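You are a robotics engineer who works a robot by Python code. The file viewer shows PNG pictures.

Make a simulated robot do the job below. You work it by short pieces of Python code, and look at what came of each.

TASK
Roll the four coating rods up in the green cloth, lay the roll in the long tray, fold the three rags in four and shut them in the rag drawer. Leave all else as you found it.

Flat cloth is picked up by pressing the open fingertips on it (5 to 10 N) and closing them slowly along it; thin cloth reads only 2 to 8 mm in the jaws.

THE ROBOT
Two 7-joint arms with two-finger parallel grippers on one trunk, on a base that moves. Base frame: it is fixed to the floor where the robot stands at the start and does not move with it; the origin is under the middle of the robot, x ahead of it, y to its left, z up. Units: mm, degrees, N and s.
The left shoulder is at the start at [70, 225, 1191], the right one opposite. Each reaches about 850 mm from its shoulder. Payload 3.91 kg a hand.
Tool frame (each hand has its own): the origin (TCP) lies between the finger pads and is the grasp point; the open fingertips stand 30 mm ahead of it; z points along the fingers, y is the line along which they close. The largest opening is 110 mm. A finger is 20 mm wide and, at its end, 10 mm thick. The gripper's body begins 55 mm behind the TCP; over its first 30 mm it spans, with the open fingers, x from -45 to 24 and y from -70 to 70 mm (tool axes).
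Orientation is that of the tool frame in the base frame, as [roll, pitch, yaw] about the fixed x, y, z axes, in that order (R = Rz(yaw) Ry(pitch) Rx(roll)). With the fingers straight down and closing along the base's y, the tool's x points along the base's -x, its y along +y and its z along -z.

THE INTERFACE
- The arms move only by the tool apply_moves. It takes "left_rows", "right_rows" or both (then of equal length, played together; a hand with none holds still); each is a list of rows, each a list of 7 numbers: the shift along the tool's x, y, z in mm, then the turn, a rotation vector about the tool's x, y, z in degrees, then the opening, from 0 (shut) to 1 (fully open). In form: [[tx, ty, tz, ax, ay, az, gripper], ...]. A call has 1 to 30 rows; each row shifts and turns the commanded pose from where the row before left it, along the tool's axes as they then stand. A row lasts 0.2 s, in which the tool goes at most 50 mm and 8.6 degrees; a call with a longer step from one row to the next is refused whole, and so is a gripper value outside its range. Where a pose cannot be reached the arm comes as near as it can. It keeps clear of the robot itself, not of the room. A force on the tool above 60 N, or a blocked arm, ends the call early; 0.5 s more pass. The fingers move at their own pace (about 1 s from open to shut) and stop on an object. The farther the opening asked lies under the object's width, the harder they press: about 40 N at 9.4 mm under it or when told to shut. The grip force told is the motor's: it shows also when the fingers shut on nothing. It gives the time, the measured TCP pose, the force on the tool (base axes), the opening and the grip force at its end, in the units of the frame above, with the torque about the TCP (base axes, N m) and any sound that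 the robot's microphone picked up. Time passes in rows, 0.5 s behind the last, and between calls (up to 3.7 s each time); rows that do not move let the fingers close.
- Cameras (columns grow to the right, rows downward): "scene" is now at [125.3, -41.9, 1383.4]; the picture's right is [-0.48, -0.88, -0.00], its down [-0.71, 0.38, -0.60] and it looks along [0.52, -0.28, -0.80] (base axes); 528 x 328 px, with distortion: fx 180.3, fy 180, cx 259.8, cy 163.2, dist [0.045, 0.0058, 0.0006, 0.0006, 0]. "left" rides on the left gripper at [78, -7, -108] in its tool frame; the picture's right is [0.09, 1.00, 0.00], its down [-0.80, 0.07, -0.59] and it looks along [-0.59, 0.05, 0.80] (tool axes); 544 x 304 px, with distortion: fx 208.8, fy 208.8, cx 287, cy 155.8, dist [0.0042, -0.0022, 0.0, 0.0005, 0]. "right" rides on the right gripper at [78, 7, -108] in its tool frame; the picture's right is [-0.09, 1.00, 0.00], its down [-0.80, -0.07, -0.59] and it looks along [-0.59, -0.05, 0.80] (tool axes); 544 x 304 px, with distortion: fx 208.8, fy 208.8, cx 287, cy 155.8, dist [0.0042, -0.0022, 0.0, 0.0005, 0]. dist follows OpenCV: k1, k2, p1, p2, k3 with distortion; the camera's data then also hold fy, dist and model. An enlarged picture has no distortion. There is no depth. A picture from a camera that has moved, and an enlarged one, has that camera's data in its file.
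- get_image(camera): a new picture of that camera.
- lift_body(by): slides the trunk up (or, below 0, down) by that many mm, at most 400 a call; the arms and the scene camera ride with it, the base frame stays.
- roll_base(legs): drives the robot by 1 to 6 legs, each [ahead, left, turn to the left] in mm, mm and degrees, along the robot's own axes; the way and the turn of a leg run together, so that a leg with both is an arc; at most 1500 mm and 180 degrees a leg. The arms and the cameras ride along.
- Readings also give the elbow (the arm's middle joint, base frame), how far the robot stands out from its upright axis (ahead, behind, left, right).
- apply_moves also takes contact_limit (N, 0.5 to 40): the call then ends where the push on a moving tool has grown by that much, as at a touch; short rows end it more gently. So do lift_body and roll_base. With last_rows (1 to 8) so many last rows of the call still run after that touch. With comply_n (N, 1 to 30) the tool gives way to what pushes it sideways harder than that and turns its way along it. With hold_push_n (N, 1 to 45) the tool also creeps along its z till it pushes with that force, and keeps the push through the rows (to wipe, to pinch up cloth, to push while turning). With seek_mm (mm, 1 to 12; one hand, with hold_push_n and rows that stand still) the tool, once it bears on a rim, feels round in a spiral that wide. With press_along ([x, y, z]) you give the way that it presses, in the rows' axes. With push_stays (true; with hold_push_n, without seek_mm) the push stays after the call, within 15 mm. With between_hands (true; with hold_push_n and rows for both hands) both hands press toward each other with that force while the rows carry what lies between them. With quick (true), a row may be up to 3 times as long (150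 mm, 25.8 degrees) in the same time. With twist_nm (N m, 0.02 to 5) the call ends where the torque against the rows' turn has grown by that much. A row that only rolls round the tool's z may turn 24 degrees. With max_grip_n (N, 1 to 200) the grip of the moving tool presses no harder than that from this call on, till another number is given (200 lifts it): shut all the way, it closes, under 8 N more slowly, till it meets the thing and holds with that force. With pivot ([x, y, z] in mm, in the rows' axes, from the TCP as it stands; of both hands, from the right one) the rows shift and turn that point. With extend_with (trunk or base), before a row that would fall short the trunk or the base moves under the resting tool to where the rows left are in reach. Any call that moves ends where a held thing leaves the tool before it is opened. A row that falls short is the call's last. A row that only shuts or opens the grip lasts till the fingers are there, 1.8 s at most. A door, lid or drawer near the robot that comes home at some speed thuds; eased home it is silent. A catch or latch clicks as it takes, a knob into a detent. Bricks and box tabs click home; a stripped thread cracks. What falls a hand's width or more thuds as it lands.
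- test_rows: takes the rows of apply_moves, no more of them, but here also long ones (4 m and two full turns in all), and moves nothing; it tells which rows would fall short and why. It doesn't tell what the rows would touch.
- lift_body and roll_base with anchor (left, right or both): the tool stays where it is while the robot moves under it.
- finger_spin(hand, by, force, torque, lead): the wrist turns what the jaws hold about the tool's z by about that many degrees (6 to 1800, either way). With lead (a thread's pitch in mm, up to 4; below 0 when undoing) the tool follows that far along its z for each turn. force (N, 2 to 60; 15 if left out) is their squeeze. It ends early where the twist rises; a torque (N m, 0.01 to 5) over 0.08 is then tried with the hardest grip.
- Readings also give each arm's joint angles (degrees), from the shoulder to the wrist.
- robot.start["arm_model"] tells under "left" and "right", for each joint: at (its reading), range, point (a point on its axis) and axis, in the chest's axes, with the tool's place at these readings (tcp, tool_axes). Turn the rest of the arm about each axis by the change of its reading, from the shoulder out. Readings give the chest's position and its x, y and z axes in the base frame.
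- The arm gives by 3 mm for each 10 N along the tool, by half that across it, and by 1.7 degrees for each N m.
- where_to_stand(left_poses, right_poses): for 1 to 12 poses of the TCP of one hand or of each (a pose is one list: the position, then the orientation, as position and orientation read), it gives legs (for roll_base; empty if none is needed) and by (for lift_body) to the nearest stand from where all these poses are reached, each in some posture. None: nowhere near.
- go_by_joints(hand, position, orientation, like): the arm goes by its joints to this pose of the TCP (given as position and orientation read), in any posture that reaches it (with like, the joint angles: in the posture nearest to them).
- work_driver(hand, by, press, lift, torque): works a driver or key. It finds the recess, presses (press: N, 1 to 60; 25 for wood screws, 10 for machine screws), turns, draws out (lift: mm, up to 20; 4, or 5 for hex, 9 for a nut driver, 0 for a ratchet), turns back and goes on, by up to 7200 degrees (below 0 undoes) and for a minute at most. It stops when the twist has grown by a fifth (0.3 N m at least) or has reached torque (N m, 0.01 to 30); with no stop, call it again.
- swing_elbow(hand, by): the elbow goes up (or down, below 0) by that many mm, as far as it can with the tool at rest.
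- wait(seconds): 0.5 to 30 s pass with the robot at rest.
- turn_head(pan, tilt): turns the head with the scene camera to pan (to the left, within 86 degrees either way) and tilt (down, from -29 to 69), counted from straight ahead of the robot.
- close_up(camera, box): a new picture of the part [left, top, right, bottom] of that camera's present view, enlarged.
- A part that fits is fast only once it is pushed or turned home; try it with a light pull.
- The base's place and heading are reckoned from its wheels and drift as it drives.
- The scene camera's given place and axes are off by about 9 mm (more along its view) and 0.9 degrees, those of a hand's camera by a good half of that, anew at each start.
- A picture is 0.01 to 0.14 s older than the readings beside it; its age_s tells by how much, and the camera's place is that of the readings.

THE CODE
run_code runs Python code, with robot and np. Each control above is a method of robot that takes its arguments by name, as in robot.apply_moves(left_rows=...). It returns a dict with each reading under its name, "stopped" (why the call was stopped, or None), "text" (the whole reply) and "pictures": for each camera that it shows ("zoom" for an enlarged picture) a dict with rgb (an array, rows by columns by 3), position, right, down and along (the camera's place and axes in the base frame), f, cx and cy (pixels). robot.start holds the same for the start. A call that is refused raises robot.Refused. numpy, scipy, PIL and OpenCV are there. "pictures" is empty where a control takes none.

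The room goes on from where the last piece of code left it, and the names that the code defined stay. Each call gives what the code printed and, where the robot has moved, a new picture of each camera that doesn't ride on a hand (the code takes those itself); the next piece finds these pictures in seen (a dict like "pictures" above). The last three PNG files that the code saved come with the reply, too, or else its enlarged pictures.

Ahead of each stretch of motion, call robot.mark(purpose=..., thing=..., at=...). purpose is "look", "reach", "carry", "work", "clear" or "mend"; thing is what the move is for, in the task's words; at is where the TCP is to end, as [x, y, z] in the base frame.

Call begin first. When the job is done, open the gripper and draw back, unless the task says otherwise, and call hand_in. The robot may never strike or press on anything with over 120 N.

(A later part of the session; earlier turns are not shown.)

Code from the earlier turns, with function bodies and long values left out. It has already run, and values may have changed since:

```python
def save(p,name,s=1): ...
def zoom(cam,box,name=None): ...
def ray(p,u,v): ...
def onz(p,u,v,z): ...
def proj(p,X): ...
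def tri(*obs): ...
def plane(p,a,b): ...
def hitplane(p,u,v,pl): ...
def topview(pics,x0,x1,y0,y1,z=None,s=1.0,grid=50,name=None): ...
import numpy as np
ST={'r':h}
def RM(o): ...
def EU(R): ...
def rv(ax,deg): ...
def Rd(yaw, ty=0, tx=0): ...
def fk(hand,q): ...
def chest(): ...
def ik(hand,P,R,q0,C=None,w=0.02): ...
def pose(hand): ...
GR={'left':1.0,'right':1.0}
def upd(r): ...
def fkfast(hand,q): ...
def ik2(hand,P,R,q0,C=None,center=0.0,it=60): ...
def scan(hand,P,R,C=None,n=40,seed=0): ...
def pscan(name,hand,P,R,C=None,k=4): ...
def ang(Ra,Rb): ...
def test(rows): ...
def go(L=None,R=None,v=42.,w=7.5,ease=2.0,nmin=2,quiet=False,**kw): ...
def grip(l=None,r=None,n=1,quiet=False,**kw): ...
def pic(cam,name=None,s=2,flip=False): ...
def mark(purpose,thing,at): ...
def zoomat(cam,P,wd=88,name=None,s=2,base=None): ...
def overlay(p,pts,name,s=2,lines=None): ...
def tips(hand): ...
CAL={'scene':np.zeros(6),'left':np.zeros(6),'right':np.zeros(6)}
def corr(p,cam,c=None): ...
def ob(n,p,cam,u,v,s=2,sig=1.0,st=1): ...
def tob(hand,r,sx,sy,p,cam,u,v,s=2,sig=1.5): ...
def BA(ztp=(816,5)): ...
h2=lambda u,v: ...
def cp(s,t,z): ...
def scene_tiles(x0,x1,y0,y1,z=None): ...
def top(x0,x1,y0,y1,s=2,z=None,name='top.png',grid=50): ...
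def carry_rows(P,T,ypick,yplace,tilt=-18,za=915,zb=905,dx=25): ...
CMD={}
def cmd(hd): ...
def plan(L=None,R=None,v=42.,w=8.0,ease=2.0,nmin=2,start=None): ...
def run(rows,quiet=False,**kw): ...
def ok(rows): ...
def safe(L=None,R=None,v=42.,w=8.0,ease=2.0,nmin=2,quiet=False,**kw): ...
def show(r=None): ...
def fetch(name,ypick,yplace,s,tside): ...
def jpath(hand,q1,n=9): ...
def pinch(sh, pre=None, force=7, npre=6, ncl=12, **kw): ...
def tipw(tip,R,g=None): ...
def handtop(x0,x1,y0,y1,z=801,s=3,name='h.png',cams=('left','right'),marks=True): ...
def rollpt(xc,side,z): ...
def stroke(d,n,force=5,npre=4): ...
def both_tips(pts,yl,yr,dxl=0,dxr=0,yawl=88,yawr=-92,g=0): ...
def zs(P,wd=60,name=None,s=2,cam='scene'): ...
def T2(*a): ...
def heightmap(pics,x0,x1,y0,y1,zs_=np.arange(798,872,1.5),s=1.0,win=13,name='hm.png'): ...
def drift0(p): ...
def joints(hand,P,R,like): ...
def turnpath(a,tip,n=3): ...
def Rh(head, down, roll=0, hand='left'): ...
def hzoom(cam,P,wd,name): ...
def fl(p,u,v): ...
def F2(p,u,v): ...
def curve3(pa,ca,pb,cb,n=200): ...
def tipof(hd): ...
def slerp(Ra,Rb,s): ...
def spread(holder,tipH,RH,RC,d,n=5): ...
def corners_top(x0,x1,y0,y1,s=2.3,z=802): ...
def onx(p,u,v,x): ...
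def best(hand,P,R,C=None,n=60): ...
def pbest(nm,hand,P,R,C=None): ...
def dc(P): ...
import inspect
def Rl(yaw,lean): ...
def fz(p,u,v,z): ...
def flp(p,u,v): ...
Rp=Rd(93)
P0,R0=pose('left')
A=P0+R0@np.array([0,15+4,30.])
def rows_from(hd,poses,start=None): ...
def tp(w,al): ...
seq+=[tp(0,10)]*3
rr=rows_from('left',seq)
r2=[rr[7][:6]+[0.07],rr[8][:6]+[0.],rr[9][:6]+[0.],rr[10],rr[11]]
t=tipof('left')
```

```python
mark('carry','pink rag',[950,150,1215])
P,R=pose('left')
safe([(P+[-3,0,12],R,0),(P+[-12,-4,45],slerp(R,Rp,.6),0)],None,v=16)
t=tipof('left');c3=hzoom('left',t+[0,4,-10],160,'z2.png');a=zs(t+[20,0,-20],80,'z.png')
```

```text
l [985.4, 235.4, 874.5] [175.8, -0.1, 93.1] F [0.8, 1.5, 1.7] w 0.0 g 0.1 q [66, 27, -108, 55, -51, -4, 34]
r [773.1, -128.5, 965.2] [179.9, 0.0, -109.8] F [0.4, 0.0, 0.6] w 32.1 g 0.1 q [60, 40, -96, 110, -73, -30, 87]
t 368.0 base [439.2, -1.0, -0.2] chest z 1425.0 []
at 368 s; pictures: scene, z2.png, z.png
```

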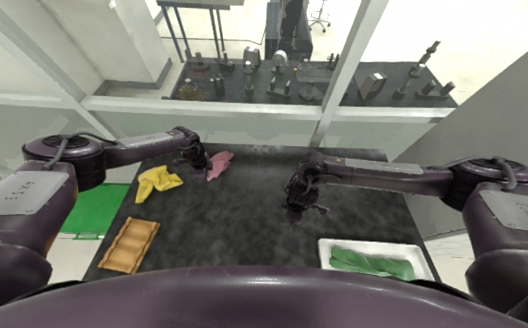

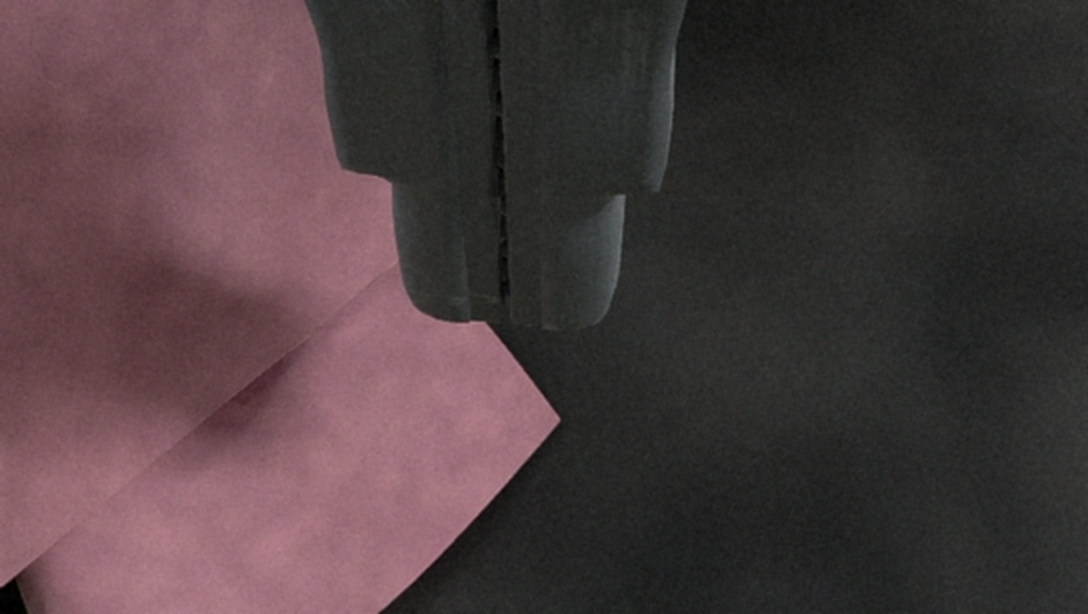

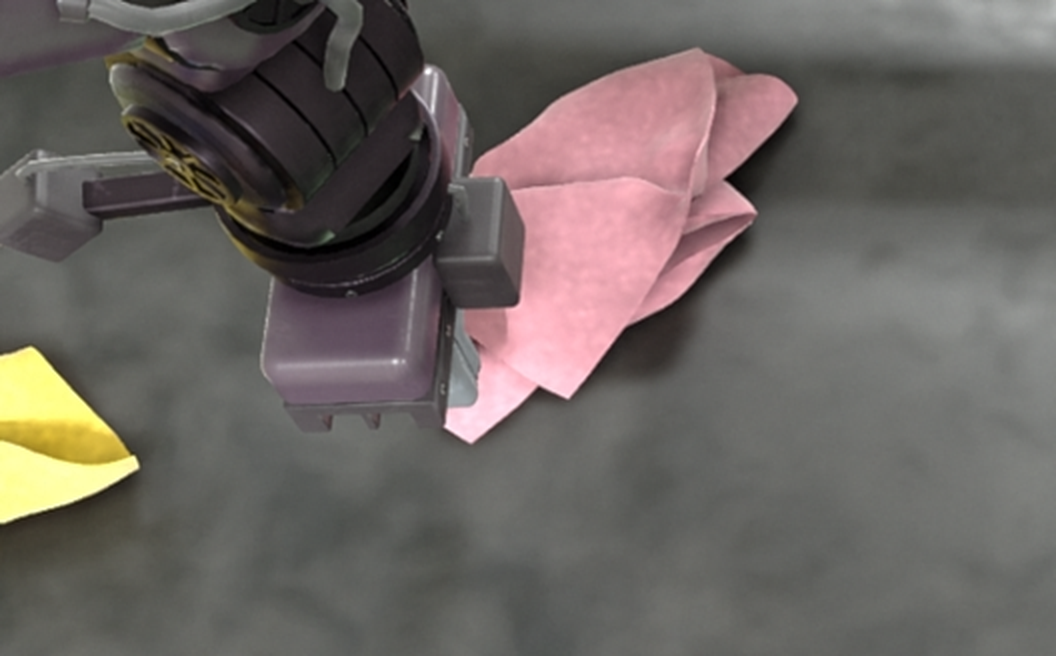

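```python
print(ST['r']['text'][:600]);print(GR,CMD.get('left'))
r=robot.get_image(camera='left');print(r['text'][:800])
print([k for k in r.keys()])
print(np.round(rr,3)[:,6])
```

```text
time_s: 368.0
left_position: [985.4, 235.4, 874.5]
left_orientation: [175.8, -0.1, 93.1]
left_force: [0.8, 1.5, 1.7]
left_torque: [-0.29, 0.18, -0.14]
left_width: 0.0
left_gripper_force: 0.1
left_joint angles: [66.2, 26.9, -108.3, 54.9, -50.6, -4.3, 33.8]
left_elbow: [758.0, 344.0, 1308.0]
right_position: [773.1, -128.5, 965.2]
right_orientation: [179.9, 0.0, -109.8]
right_force: [0.4, 0.0, 0.6]
right_torque: [0.14, 0.16, 0.04]
right_width: 32.1
right_gripper_force: 0.1
right_joint angles: [60.5, 40.2, -96.2, 110.3, -73.0, -29.8, 86.6]
right_elbow: [717.0, -403.0, 1304.0]
left joints allow a t
{'left': 0.0, 'right': 0.2909090909090909} (array([985. , 235.4, 877.4]), array([[-0.1,  1. ,  0.1],
       [ 1. ,  0.1,  0. ],
       [-0. ,  0.1, -1. ]]))
taken
['stopped', 'text', 'taken', 'pictures']
[0.3 0.3 0.3 0.2 0.2 0.2 0.1 0.1 0.  0.  0.  0.  0. ]
at 368 s; pictures: none, as the robot has not moved
```

```python
r=upd(robot.wait(seconds=0.5));show();print(r['text'][-400:])
t=tipof('left');c3=hzoom('left',t+[0,0,12],70,'z2.png')
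```

```text
l [985.3, 235.2, 874.4] [175.8, -0.1, 93.1] F [0.7, 1.6, 1.7] w 0.0 g 0.2 q [66, 27, -108, 55, -51, -4, 34]
r [773.1, -128.5, 965.2] [179.9, 0.0, -109.8] F [0.7, -0.2, 0.5] w 32.1 g 0.1 q [60, 40, -96, 110, -73, -30, 87]
t 368.5 base [439.2, -1.0, -0.2] chest z 1425.0 []
_gripper_force: 0.1
right_joint angles: [60.5, 40.2, -96.2, 110.3, -73.0, -29.8, 86.6]
right_elbow: [717.0, -403.0, 1304.0]
trunk travel left (down, up): [-920.0, 20.0]
robot x, y, heading: [439.2, -1.0, -0.2]
stands out: [600.0, 260.0, 420.0, 470.0]
chest position: [443.8, 0.2, 1425.0]
chest axes: [[1.0, 0.0007, -0.0043], [-0.0007, 1.0, -0.0001], [0.0043, 0.0001, 1.0]]
head pan, tilt: [0.0, 57.9]
at 369 s; pictures: scene, z2.png
```

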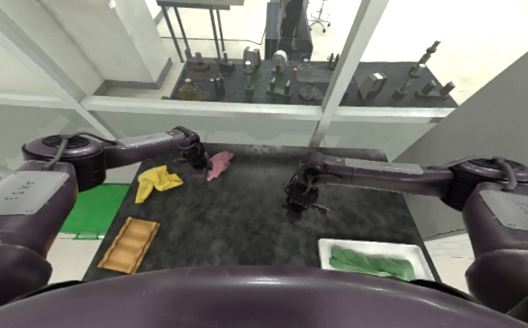

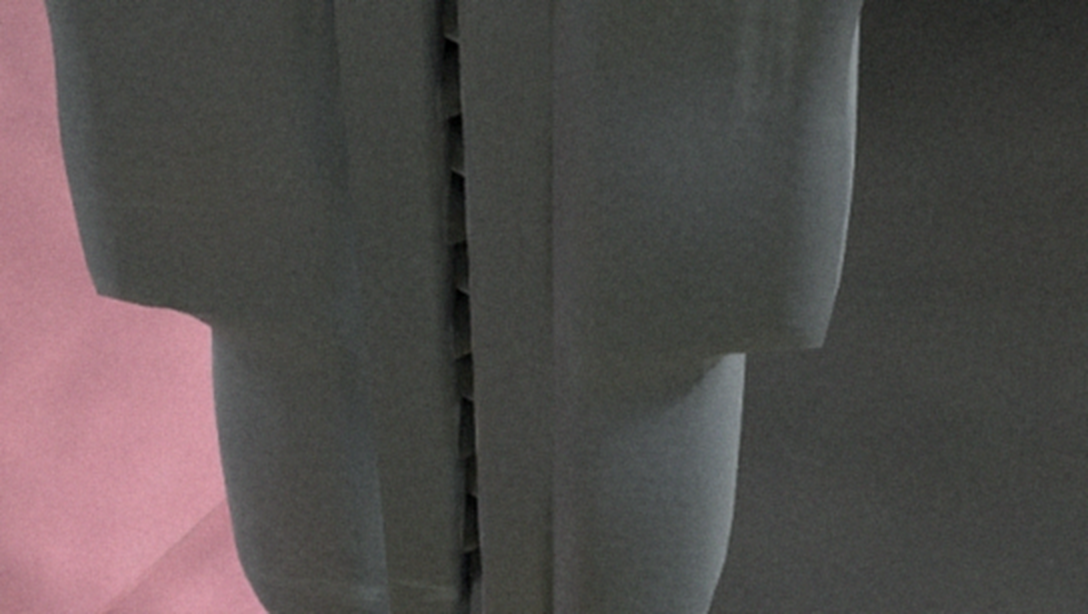

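```python
t=tipof('left');c3=hzoom('left',t+[0,4,-10],160,'z2.png');a=zs(t+[20,0,-20],80,'z.png')
print('P1',T2((a,470,444),F2(c3,560,420)))
for uv in [(400,262),(330,325),(260,378),(170,447),(20,578)]:
    print(uv,fz(c3,*uv,808),fz(c3,*uv,816))
for uv in [(568,398),(540,385),(482,346)]:
    print(uv,onz(a,*h2(*uv),804),onz(a,*h2(*uv),812))
print(fz(c3,485,322,802),fz(c3,380,612,802))
```

```text
P1 (array([984.5, 237.9, 801.1]), [0.6, 0.6])
(400, 262) [1009.4  219.8  808. ] [1007.3  223.9  816. ]
(330, 325) [1017.1  230.2  808. ] [1014.7  233.9  816. ]
(260, 378) [1024.8  238.8  808. ] [1022.  242.  816.]
(170, 447) [1034.2  249.4  808. ] [1031.   252.1  816. ]
(20, 578) [1048.2  267.7  808. ] [1044.3  269.7  816. ]
(568, 398) [1002.3  202.9  804. ] [998.1 200.8 812. ]
(540, 385) [1007.9  214.4  804. ] [1003.6  212.2  812. ]
(482, 346) [1024.9  239.1  804. ] [1020.4  236.7  812. ]
[997.2 224.8 802. ] [1003.9  265.   802. ]
at 369 s; pictures: z2.png, z.png
```

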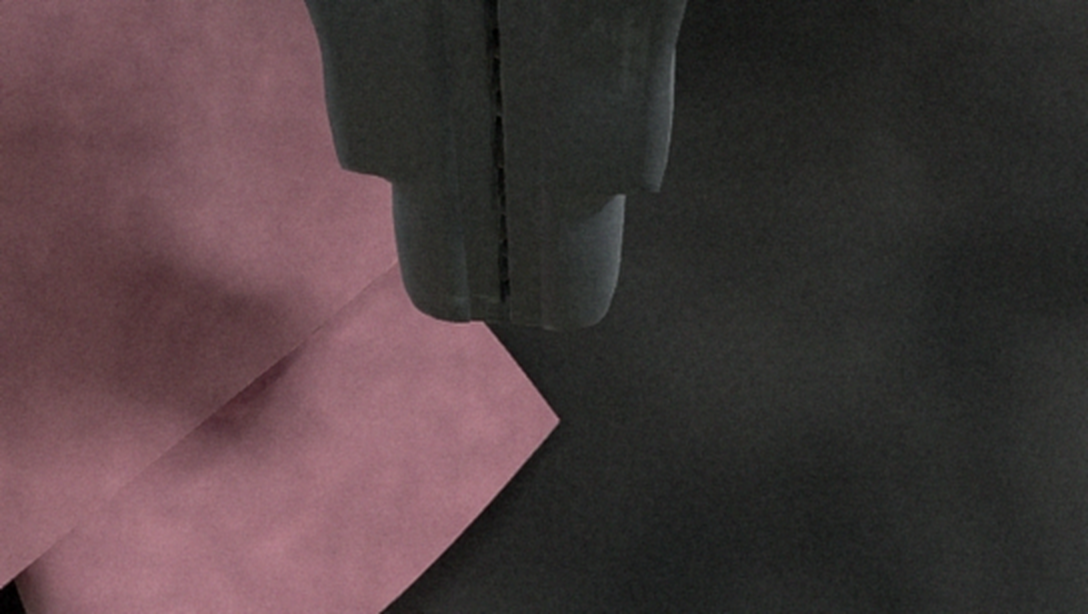

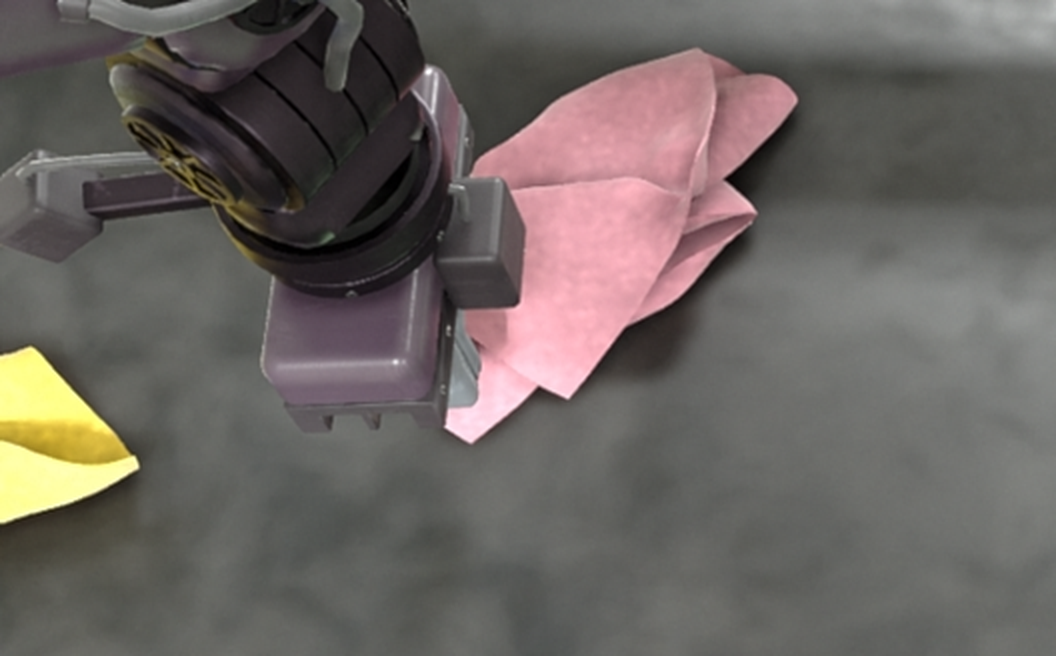

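```python
mark('mend','pink rag',[1005,241,833])
R0=Rd(93.5);A=np.array([1013.2,241.0,803.8])
P1_,R1_,_=tp(31,4.8)
safe([(P1_+[-3,0,18],R1_,31),(P1_+[0,0,2.0],R1_,31)],None,v=14,nmin=2,quiet=True)
show()
t=tipof('left');c3=hzoom('left',t+[0,4,0],110,'z2.png')
```

```text
l [992.3, 239.8, 832.8] [174.9, 0.0, 93.1] F [0.0, 1.9, 3.6] w 31.0 g 0.1 q [61, 20, -109, 41, -46, 0, 30]
r [772.6, -128.8, 965.4] [180.0, 0.0, -109.8] F [0.3, -0.3, -0.2] w 32.1 g 0.1 q [60, 40, -96, 110, -73, -30, 87]
t 370.1 base [439.2, -1.0, -0.2] chest z 1425.1 []
at 370 s; pictures: scene, z2.png
```

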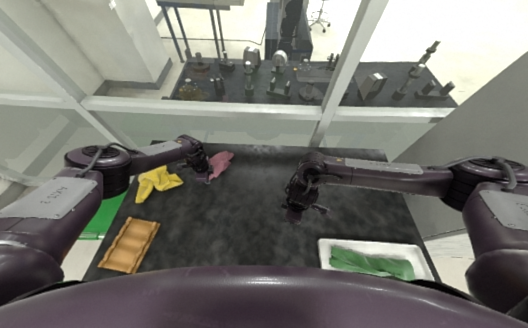

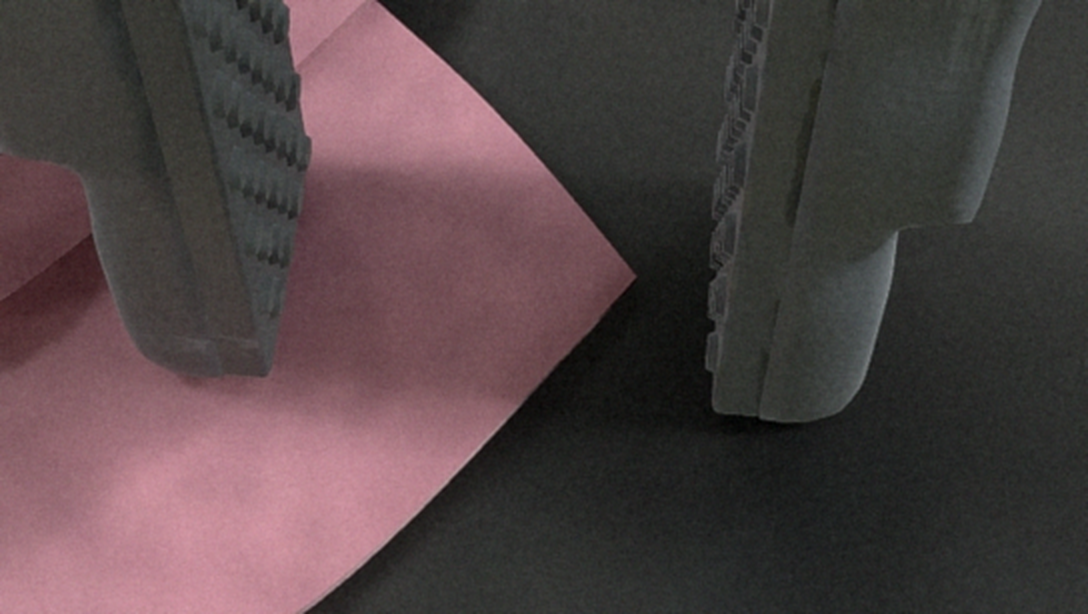

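```python
mark('work','pink rag',[1005,241,833])
seq=[tp(31,4.8),tp(31,4.8),tp(31,4.8),tp(23,5.6),tp(16,6.8),tp(8,8.3),tp(1,9.0),tp(1,9.0),tp(1,9.0),tp(1,9.0)]
rr=rows_from('left',seq,start=tp(31,4.8)[:2])
for r_,g in zip(rr,[31,31,23,16,8,0,0,0,0,0]): r_[6]=g/110
rr[2][1]+=1.1;rr[3][1]-=1.1
run({'left_rows':rr},hold_push_n=7)
t=tipof('left');c3=hzoom('left',t+[0,4,0],110,'z2.png')
```

```text
l [1005.4, 240.2, 833.1] [170.8, 0.0, 93.2] F [-0.8, 1.2, 4.8] w 2.1 g 36.9 q [61, 21, -109, 42, -42, -3, 30]
r [772.9, -128.8, 965.2] [179.9, 0.0, -109.8] F [0.2, -0.3, -0.7] w 32.1 g 0.1 q [60, 40, -96, 110, -73, -30, 86]
t 372.2 base [439.2, -1.0, -0.2] chest z 1425.0 []
at 372 s; pictures: scene, z2.png
```

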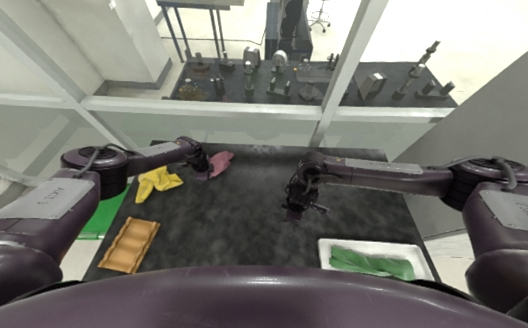

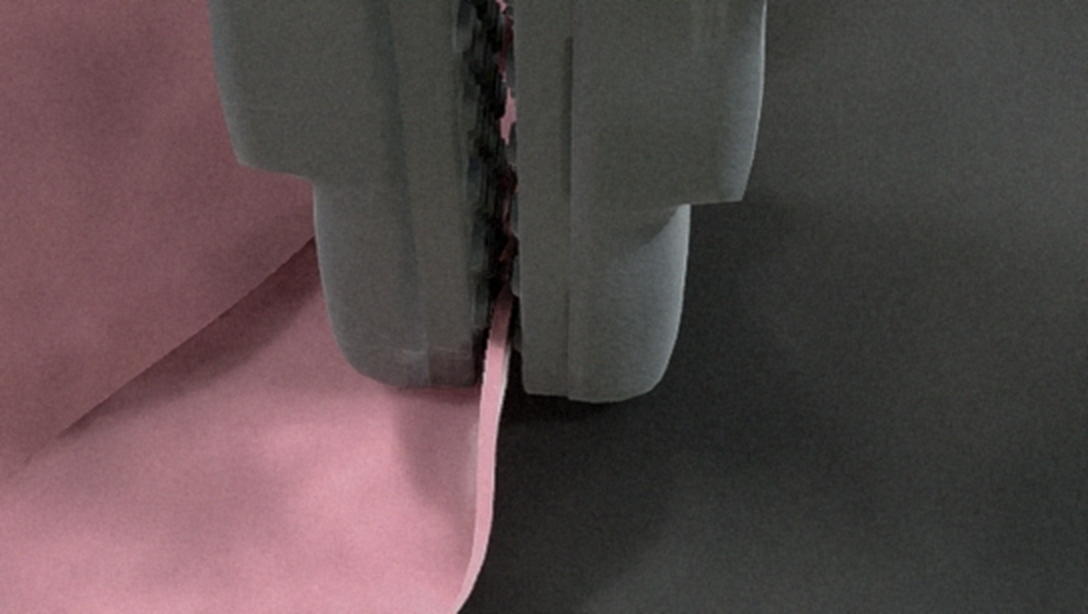

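```python
mark('carry','pink rag',[950,150,1215])
P,R=pose('left')
WL=[(P+[-3,-2,30],R,0),tipw([985,215,920],Rd(92),0),tipw([965,175,1060],Rd(92),0),tipw([950,150,1185],Rd(92),0)]
rows=plan(WL,None,v=36);print(len(rows['left_rows']),robot.test_rows(**rows)['text'])
```

```text
14 every row is in reach
at 372 s; pictures: scene
```

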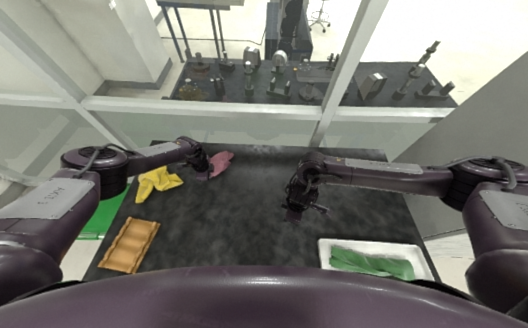

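```python
Pr,Rr=pose('right');RC=Rh(68,22);PC=np.array([872,-45,985.])
WR=[(Pr+(PC-Pr)*s,slerp(Rr,RC,s),28) for s in (.08,.3,.65,1)]
rows=plan(WL,WR,v=36);print(len(rows['left_rows']),robot.test_rows(**rows)['text'])
pbest('c','right',PC,RC)
for hd_ in (45,70,90):
  for P in ([930,100,1010],[930,100,890]):
    pbest(str((hd_,P)),'right',np.array(P,float),Rh(hd_,22))
```

```text
14 every row is in reach
c ([7, 41, -42, 95, -30, 11, 22], [551.0, -410.0, 1194.0], 49)
(45, [930, 100, 1010]) ([37, 26, -89, 90, 18, -20, 48], [679.0, -336.0, 1204.0], 49)
(45, [930, 100, 890]) ([30, 13, -91, 61, 23, -2, 48], [658.0, -273.0, 1169.0], 36)
(70, [930, 100, 1010]) ([49, 28, -94, 83, -1, 6, 52], [716.0, -347.0, 1246.0], 51)
(70, [930, 100, 890]) ([38, 14, -90, 53, 1, 22, 42], [690.0, -277.0, 1191.0], 37)
(90, [930, 100, 1010]) ([56, 23, -95, 70, -15, 29, 46], [745.0, -321.0, 1266.0], 46)
(90, [930, 100, 890]) ([47, 5, -103, 34, -4, 46, 44], [726.0, -228.0, 1217.0], 28)
at 372 s; pictures: scene
```

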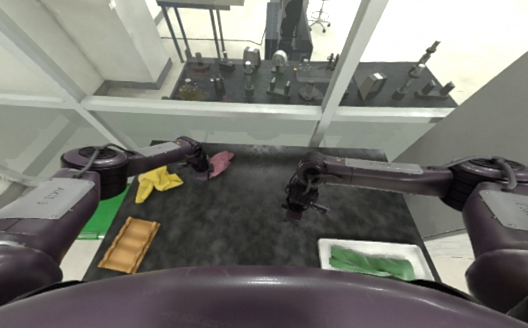

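```python
run(rows)
t=tipof('left')
a=zs(t+[0,0,-190],150,'z.png');pl=corr(pic('left','l.png',2,True),'left');pr=corr(pic('right','r.png',2,True),'right')
```

```text
l [950.5, 148.9, 1213.4] [-179.9, -0.2, 92.1] F [-0.8, 1.2, 1.1] w 1.9 g 36.9 q [118, 29, -120, 95, -73, 23, 65]
r [871.9, -44.6, 985.1] [-179.6, 68.0, -111.5] F [-0.3, 1.0, -0.6] w 28.1 g 0.1 q [38, 52, -89, 97, 2, 14, 43]
t 376.2 base [439.2, -1.0, -0.2] chest z 1425.1 []
at 377 s; pictures: scene, z.png, l.png, r.png
```

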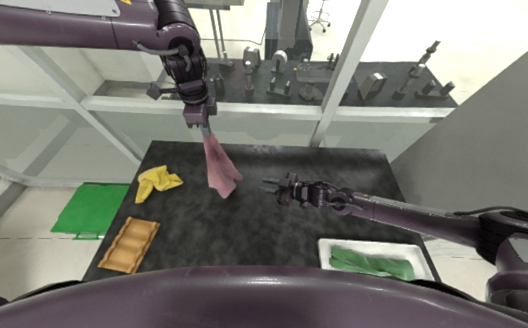

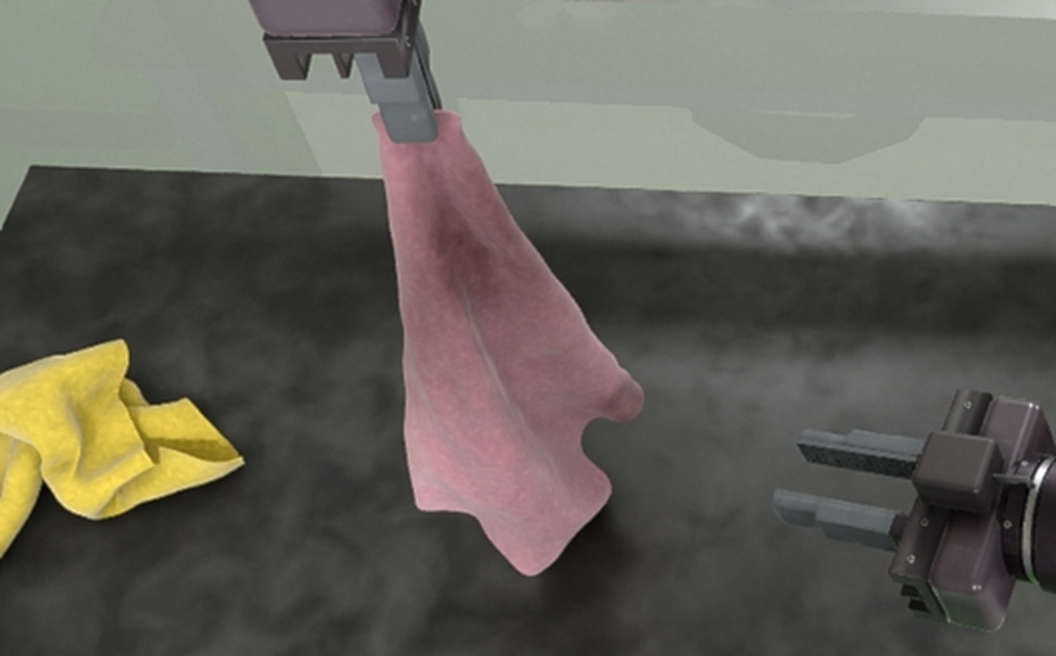

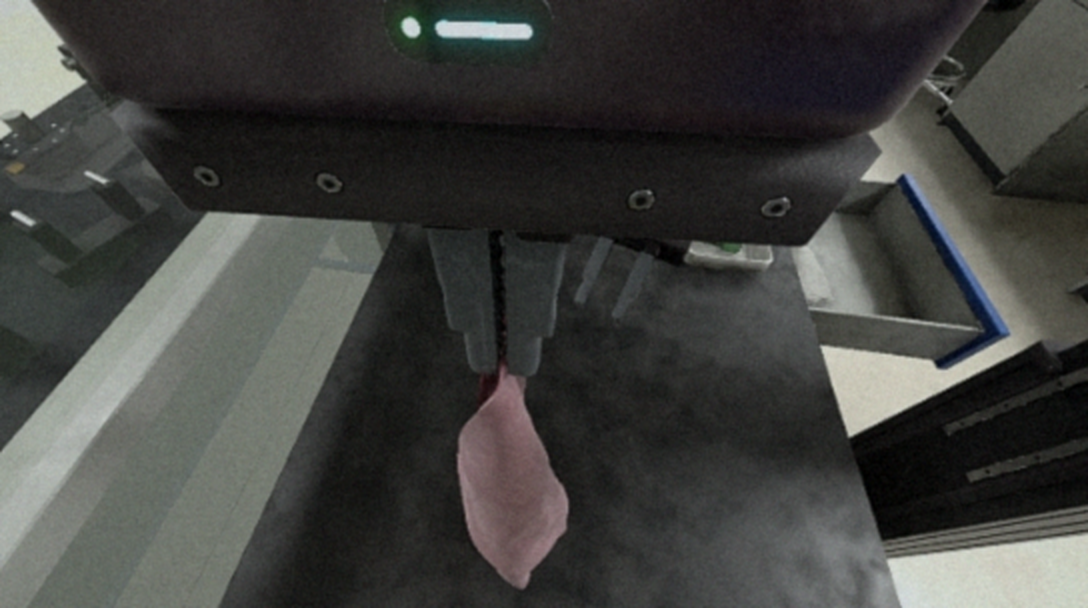

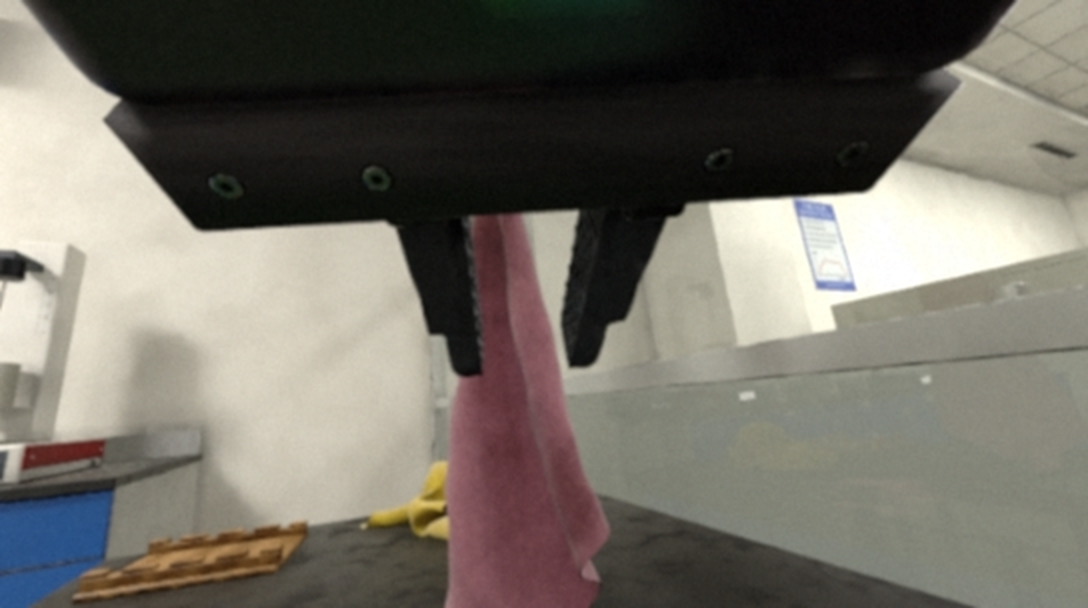

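```python
a=zs(t+[5,-10,-230],100,'z.png');zl=hzoom('left',t+[0,10,-150],210,'l.png');zr=hzoom('right',t+[10,-10,-240],300,'r.png')
```

```text
at 380 s; pictures: z.png, l.png, r.png
```

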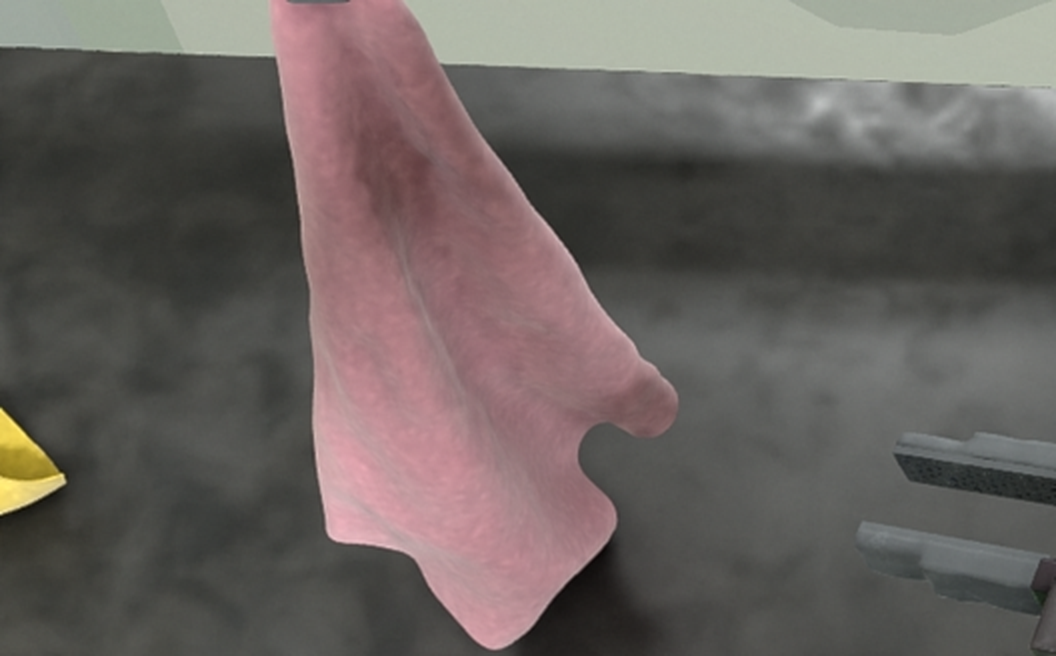

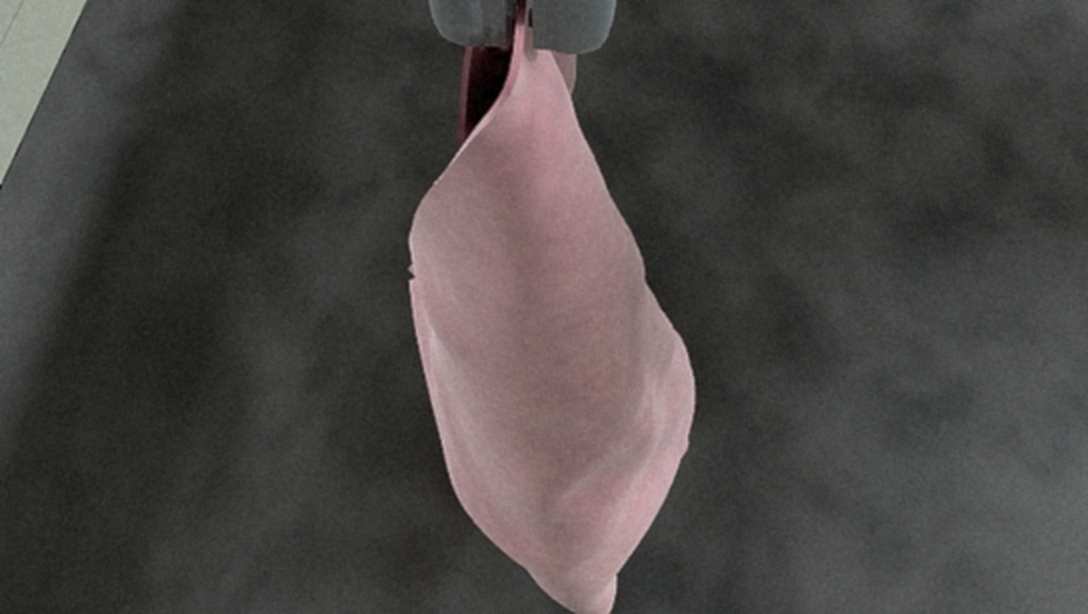

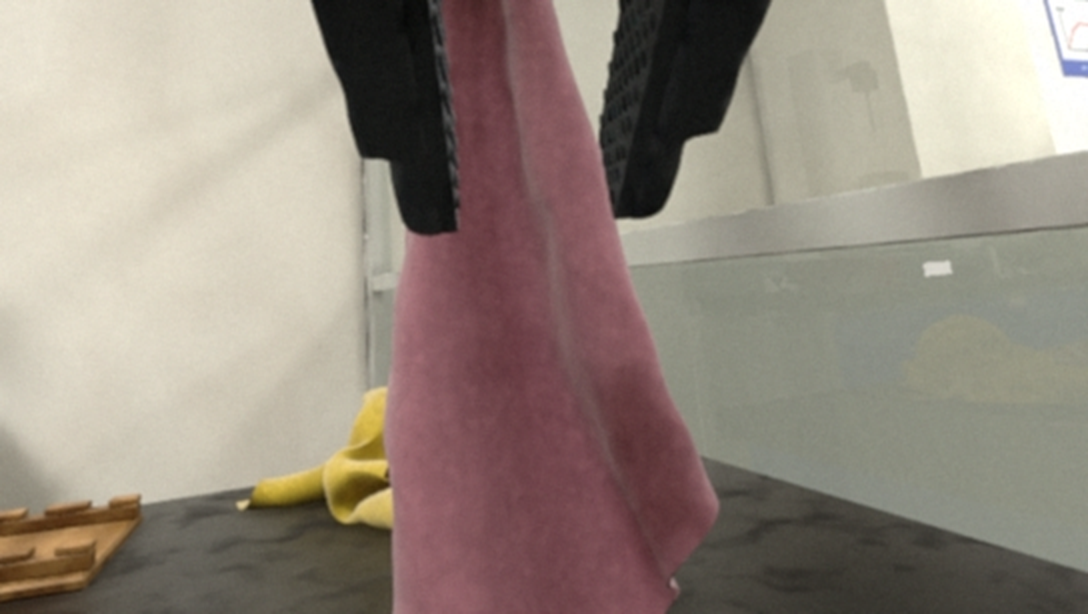

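```python
mark('work','pink rag',[950,150,1235])
WL=[tipw([950,150,1185+20*min(1,s*2)],Rd(92-120*s),0) for s in (.25,.5,.75,1)]
rows=plan(WL,None,v=36,w=8.3);print(len(rows['left_rows']),robot.test_rows(**rows)['text'])
```

```text
17 every row is in reach
at 380 s; pictures: scene
```

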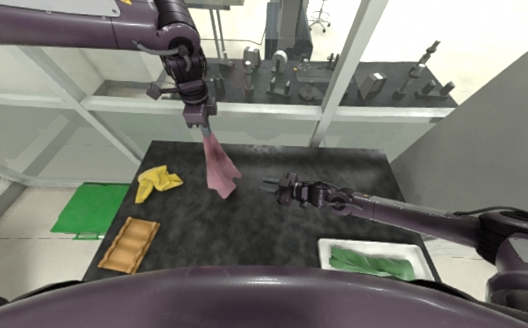

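```python
run(rows)
t=tipof('left')
a=zs(t+[0,0,-200],125,'z.png');zl=hzoom('left',t+[0,0,-150],210,'l.png');zr=hzoom('right',t+[0,0,-260],300,'r.png')
```

```text
l [950.0, 148.6, 1234.0] [-179.7, -0.1, -28.0] F [1.1, 2.3, 1.1] w 1.7 g 37.2 q [128, 25, -129, 97, -65, 30, -51]
r [871.7, -44.5, 985.3] [-179.6, 68.0, -111.4] F [0.4, 1.3, -0.9] w 28.1 g 0.1 q [38, 52, -89, 97, 2, 14, 43]
t 383.5 base [439.2, -1.0, -0.2] chest z 1425.1 []
at 385 s; pictures: scene, z.png, l.png, r.png
```

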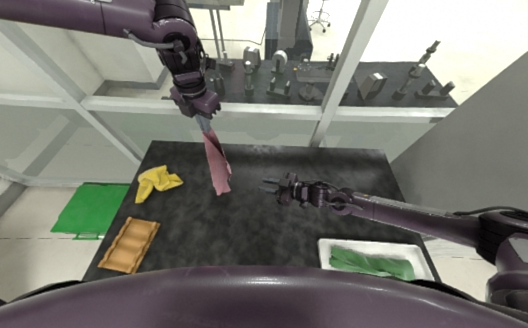

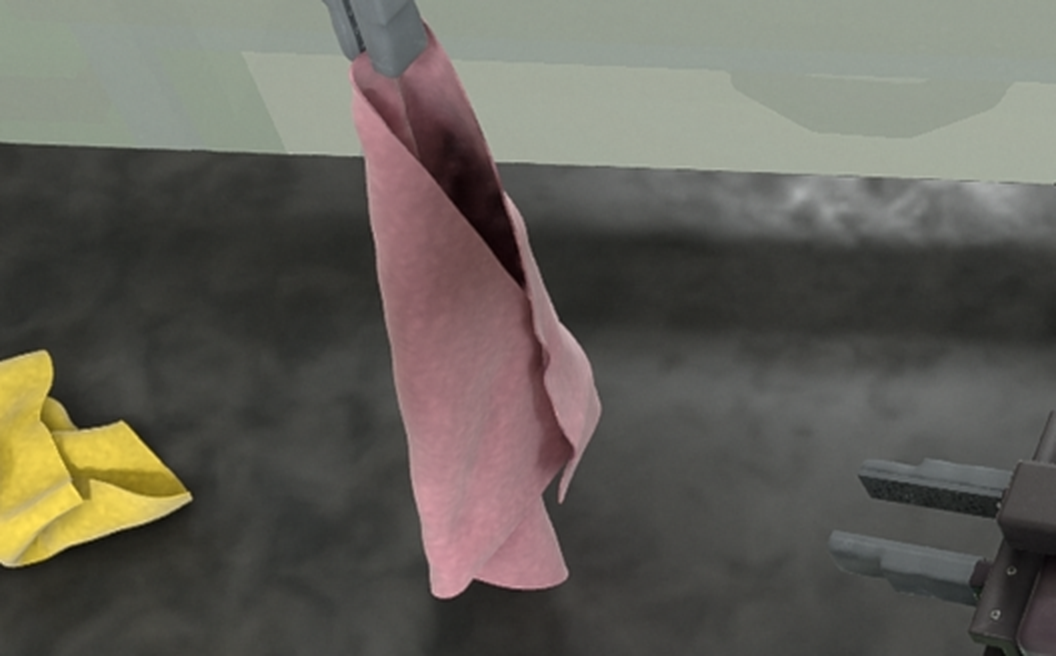

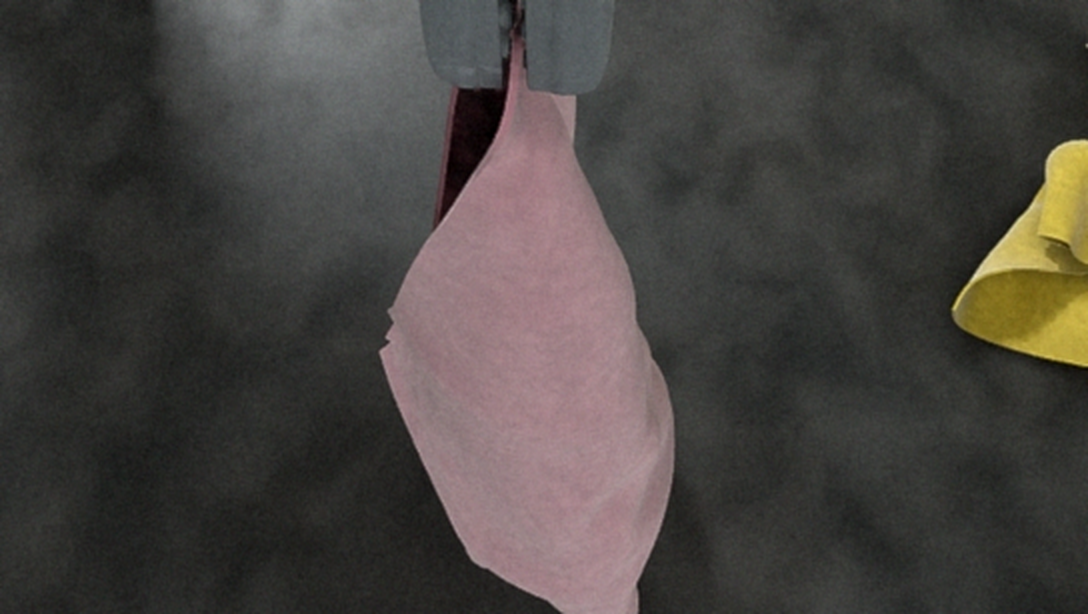

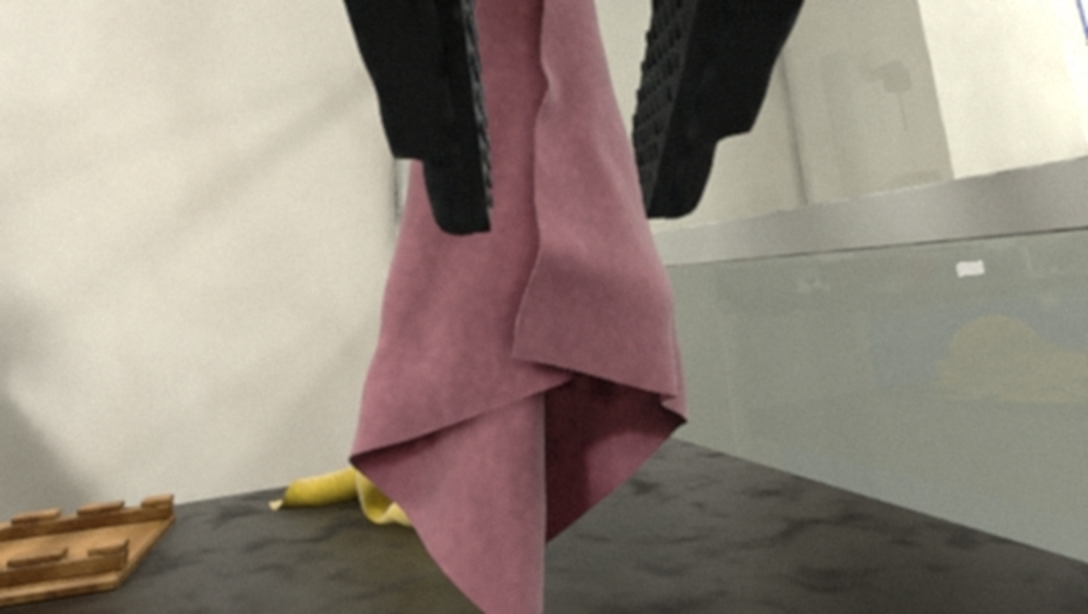

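```python
K=T2((a,562,503),F2(zr,513,358));print('K',K)
print('K3',T2((a,562,503),F2(zr,513,358),F2(zl,380,352)))
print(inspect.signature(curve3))
za=zs(K[0]+[0,0,30],50,'z.png');zb=hzoom('right',K[0]+[10,0,20],170,'r.png');zc=hzoom('left',K[0]+[0,0,10],70,'l.png')
```

```text
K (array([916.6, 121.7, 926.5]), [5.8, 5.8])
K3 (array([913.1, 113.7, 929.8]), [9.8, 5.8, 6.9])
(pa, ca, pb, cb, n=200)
at 385 s; pictures: z.png, r.png, l.png
```

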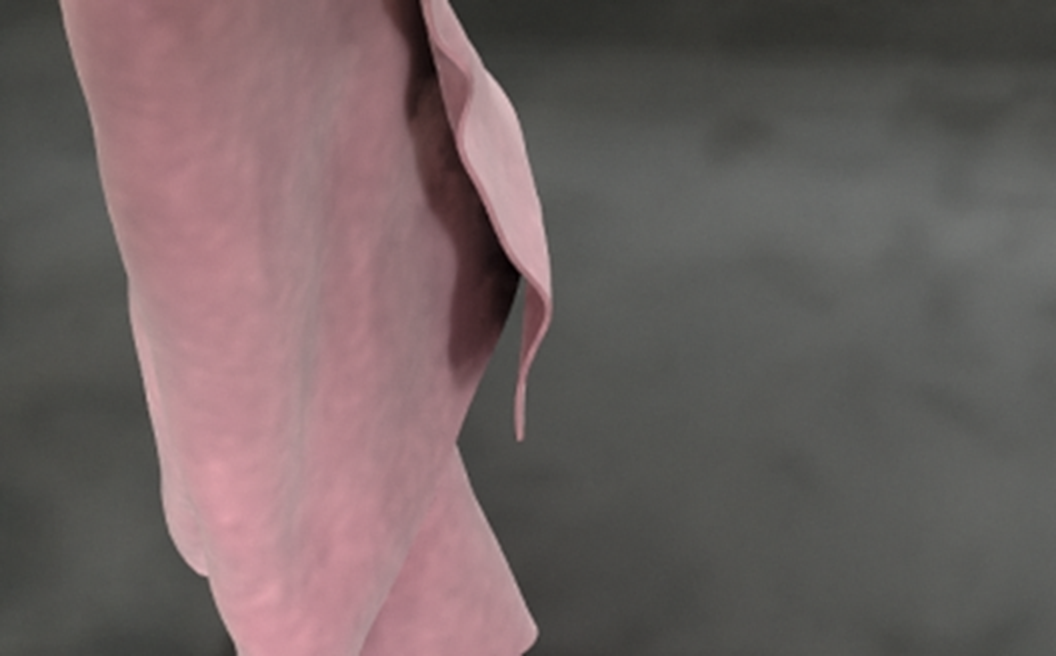

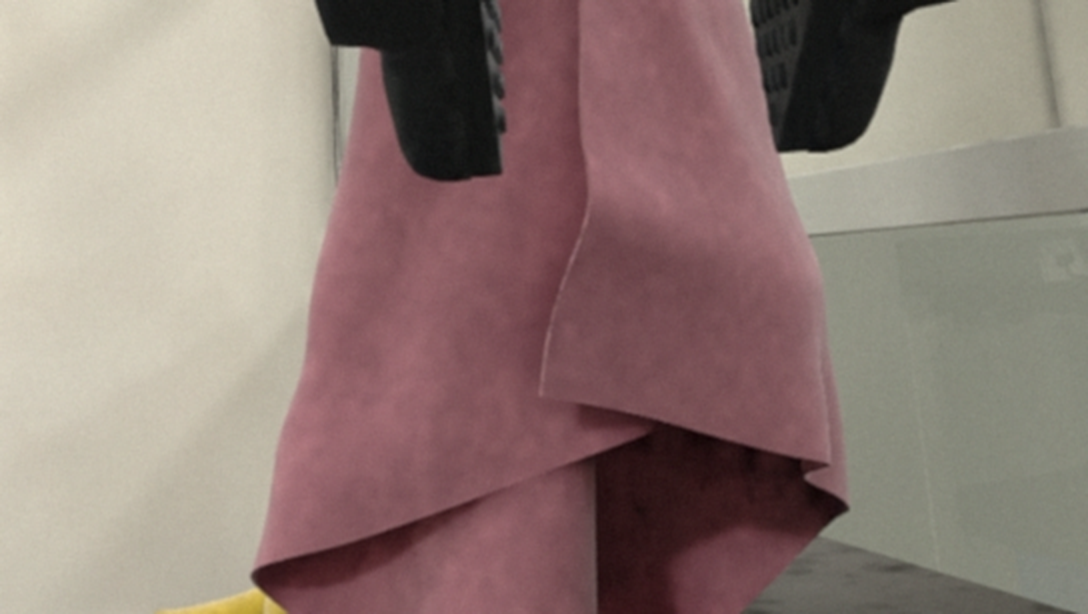

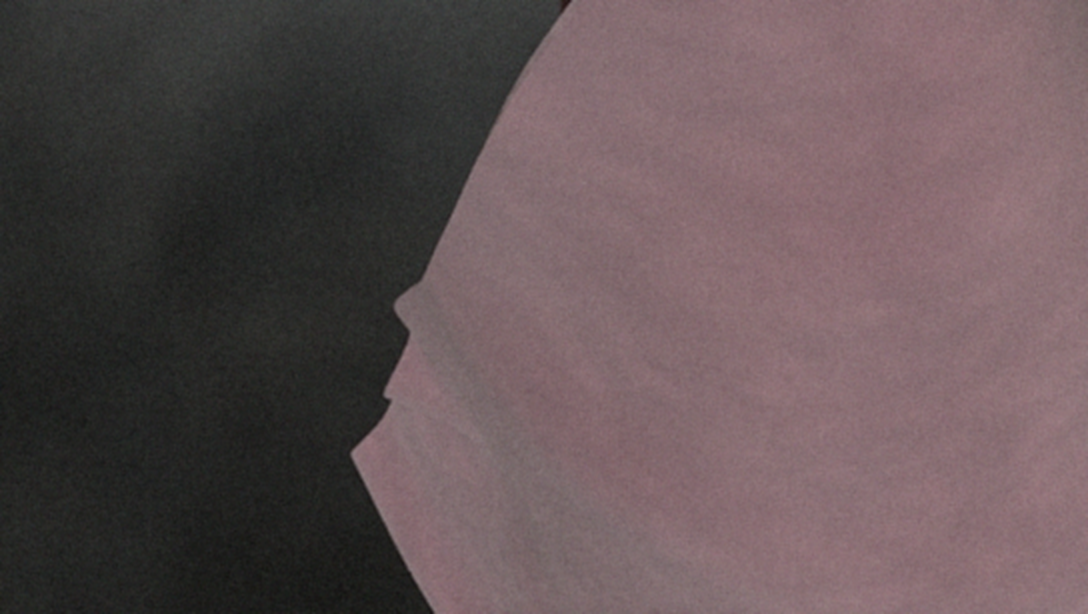

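```python
print('s+r',T2((za,520,440),F2(zb,541,396)))
print('s+l',T2((za,520,440),F2(zc,352,454)))
print('r+l',T2(F2(zb,541,396),F2(zc,352,454)))
print('all',T2((za,520,440),F2(zb,541,396),F2(zc,352,454)))
za2=zs(K[0]+[0,0,30],50,'z.png');zb2=hzoom('right',K[0]+[10,0,20],170,'r.png')
print(np.abs(za2['rgb'].astype(int)-za['rgb']).mean(),np.abs(zb2['rgb'].astype(int)-zb['rgb']).mean())
print(CAL)
print(za['position'],zb['position'],zc['position'])
```

```text
s+r (array([918.8, 112.3, 930. ]), [0.2, 0.2])
s+l (array([919.8, 106. , 931.8]), [6.1, 6.1])
r+l (array([917.9, 101.3, 930.1]), [3.4, 3.4])
all (array([918.7, 106.4, 930.8]), [5.6, 2.3, 6.8])
0.8761625400344912 2.7290968097336656
{'scene': array([ 5.2, -1.5,  3.5,  0.8,  0.6, -0.3]), 'left': array([-2.6,  1.4,  0.4, -0. , -0.3,  0.3]), 'right': array([ 3. , -0.9,  6. , -0. ,  0. , -0. ])}
[ 573.1   -5.8 1608.6] [ 816.9 -155.   954.7] [1021.4  120.6 1342.9]
at 385 s; pictures: z.png, r.png
```

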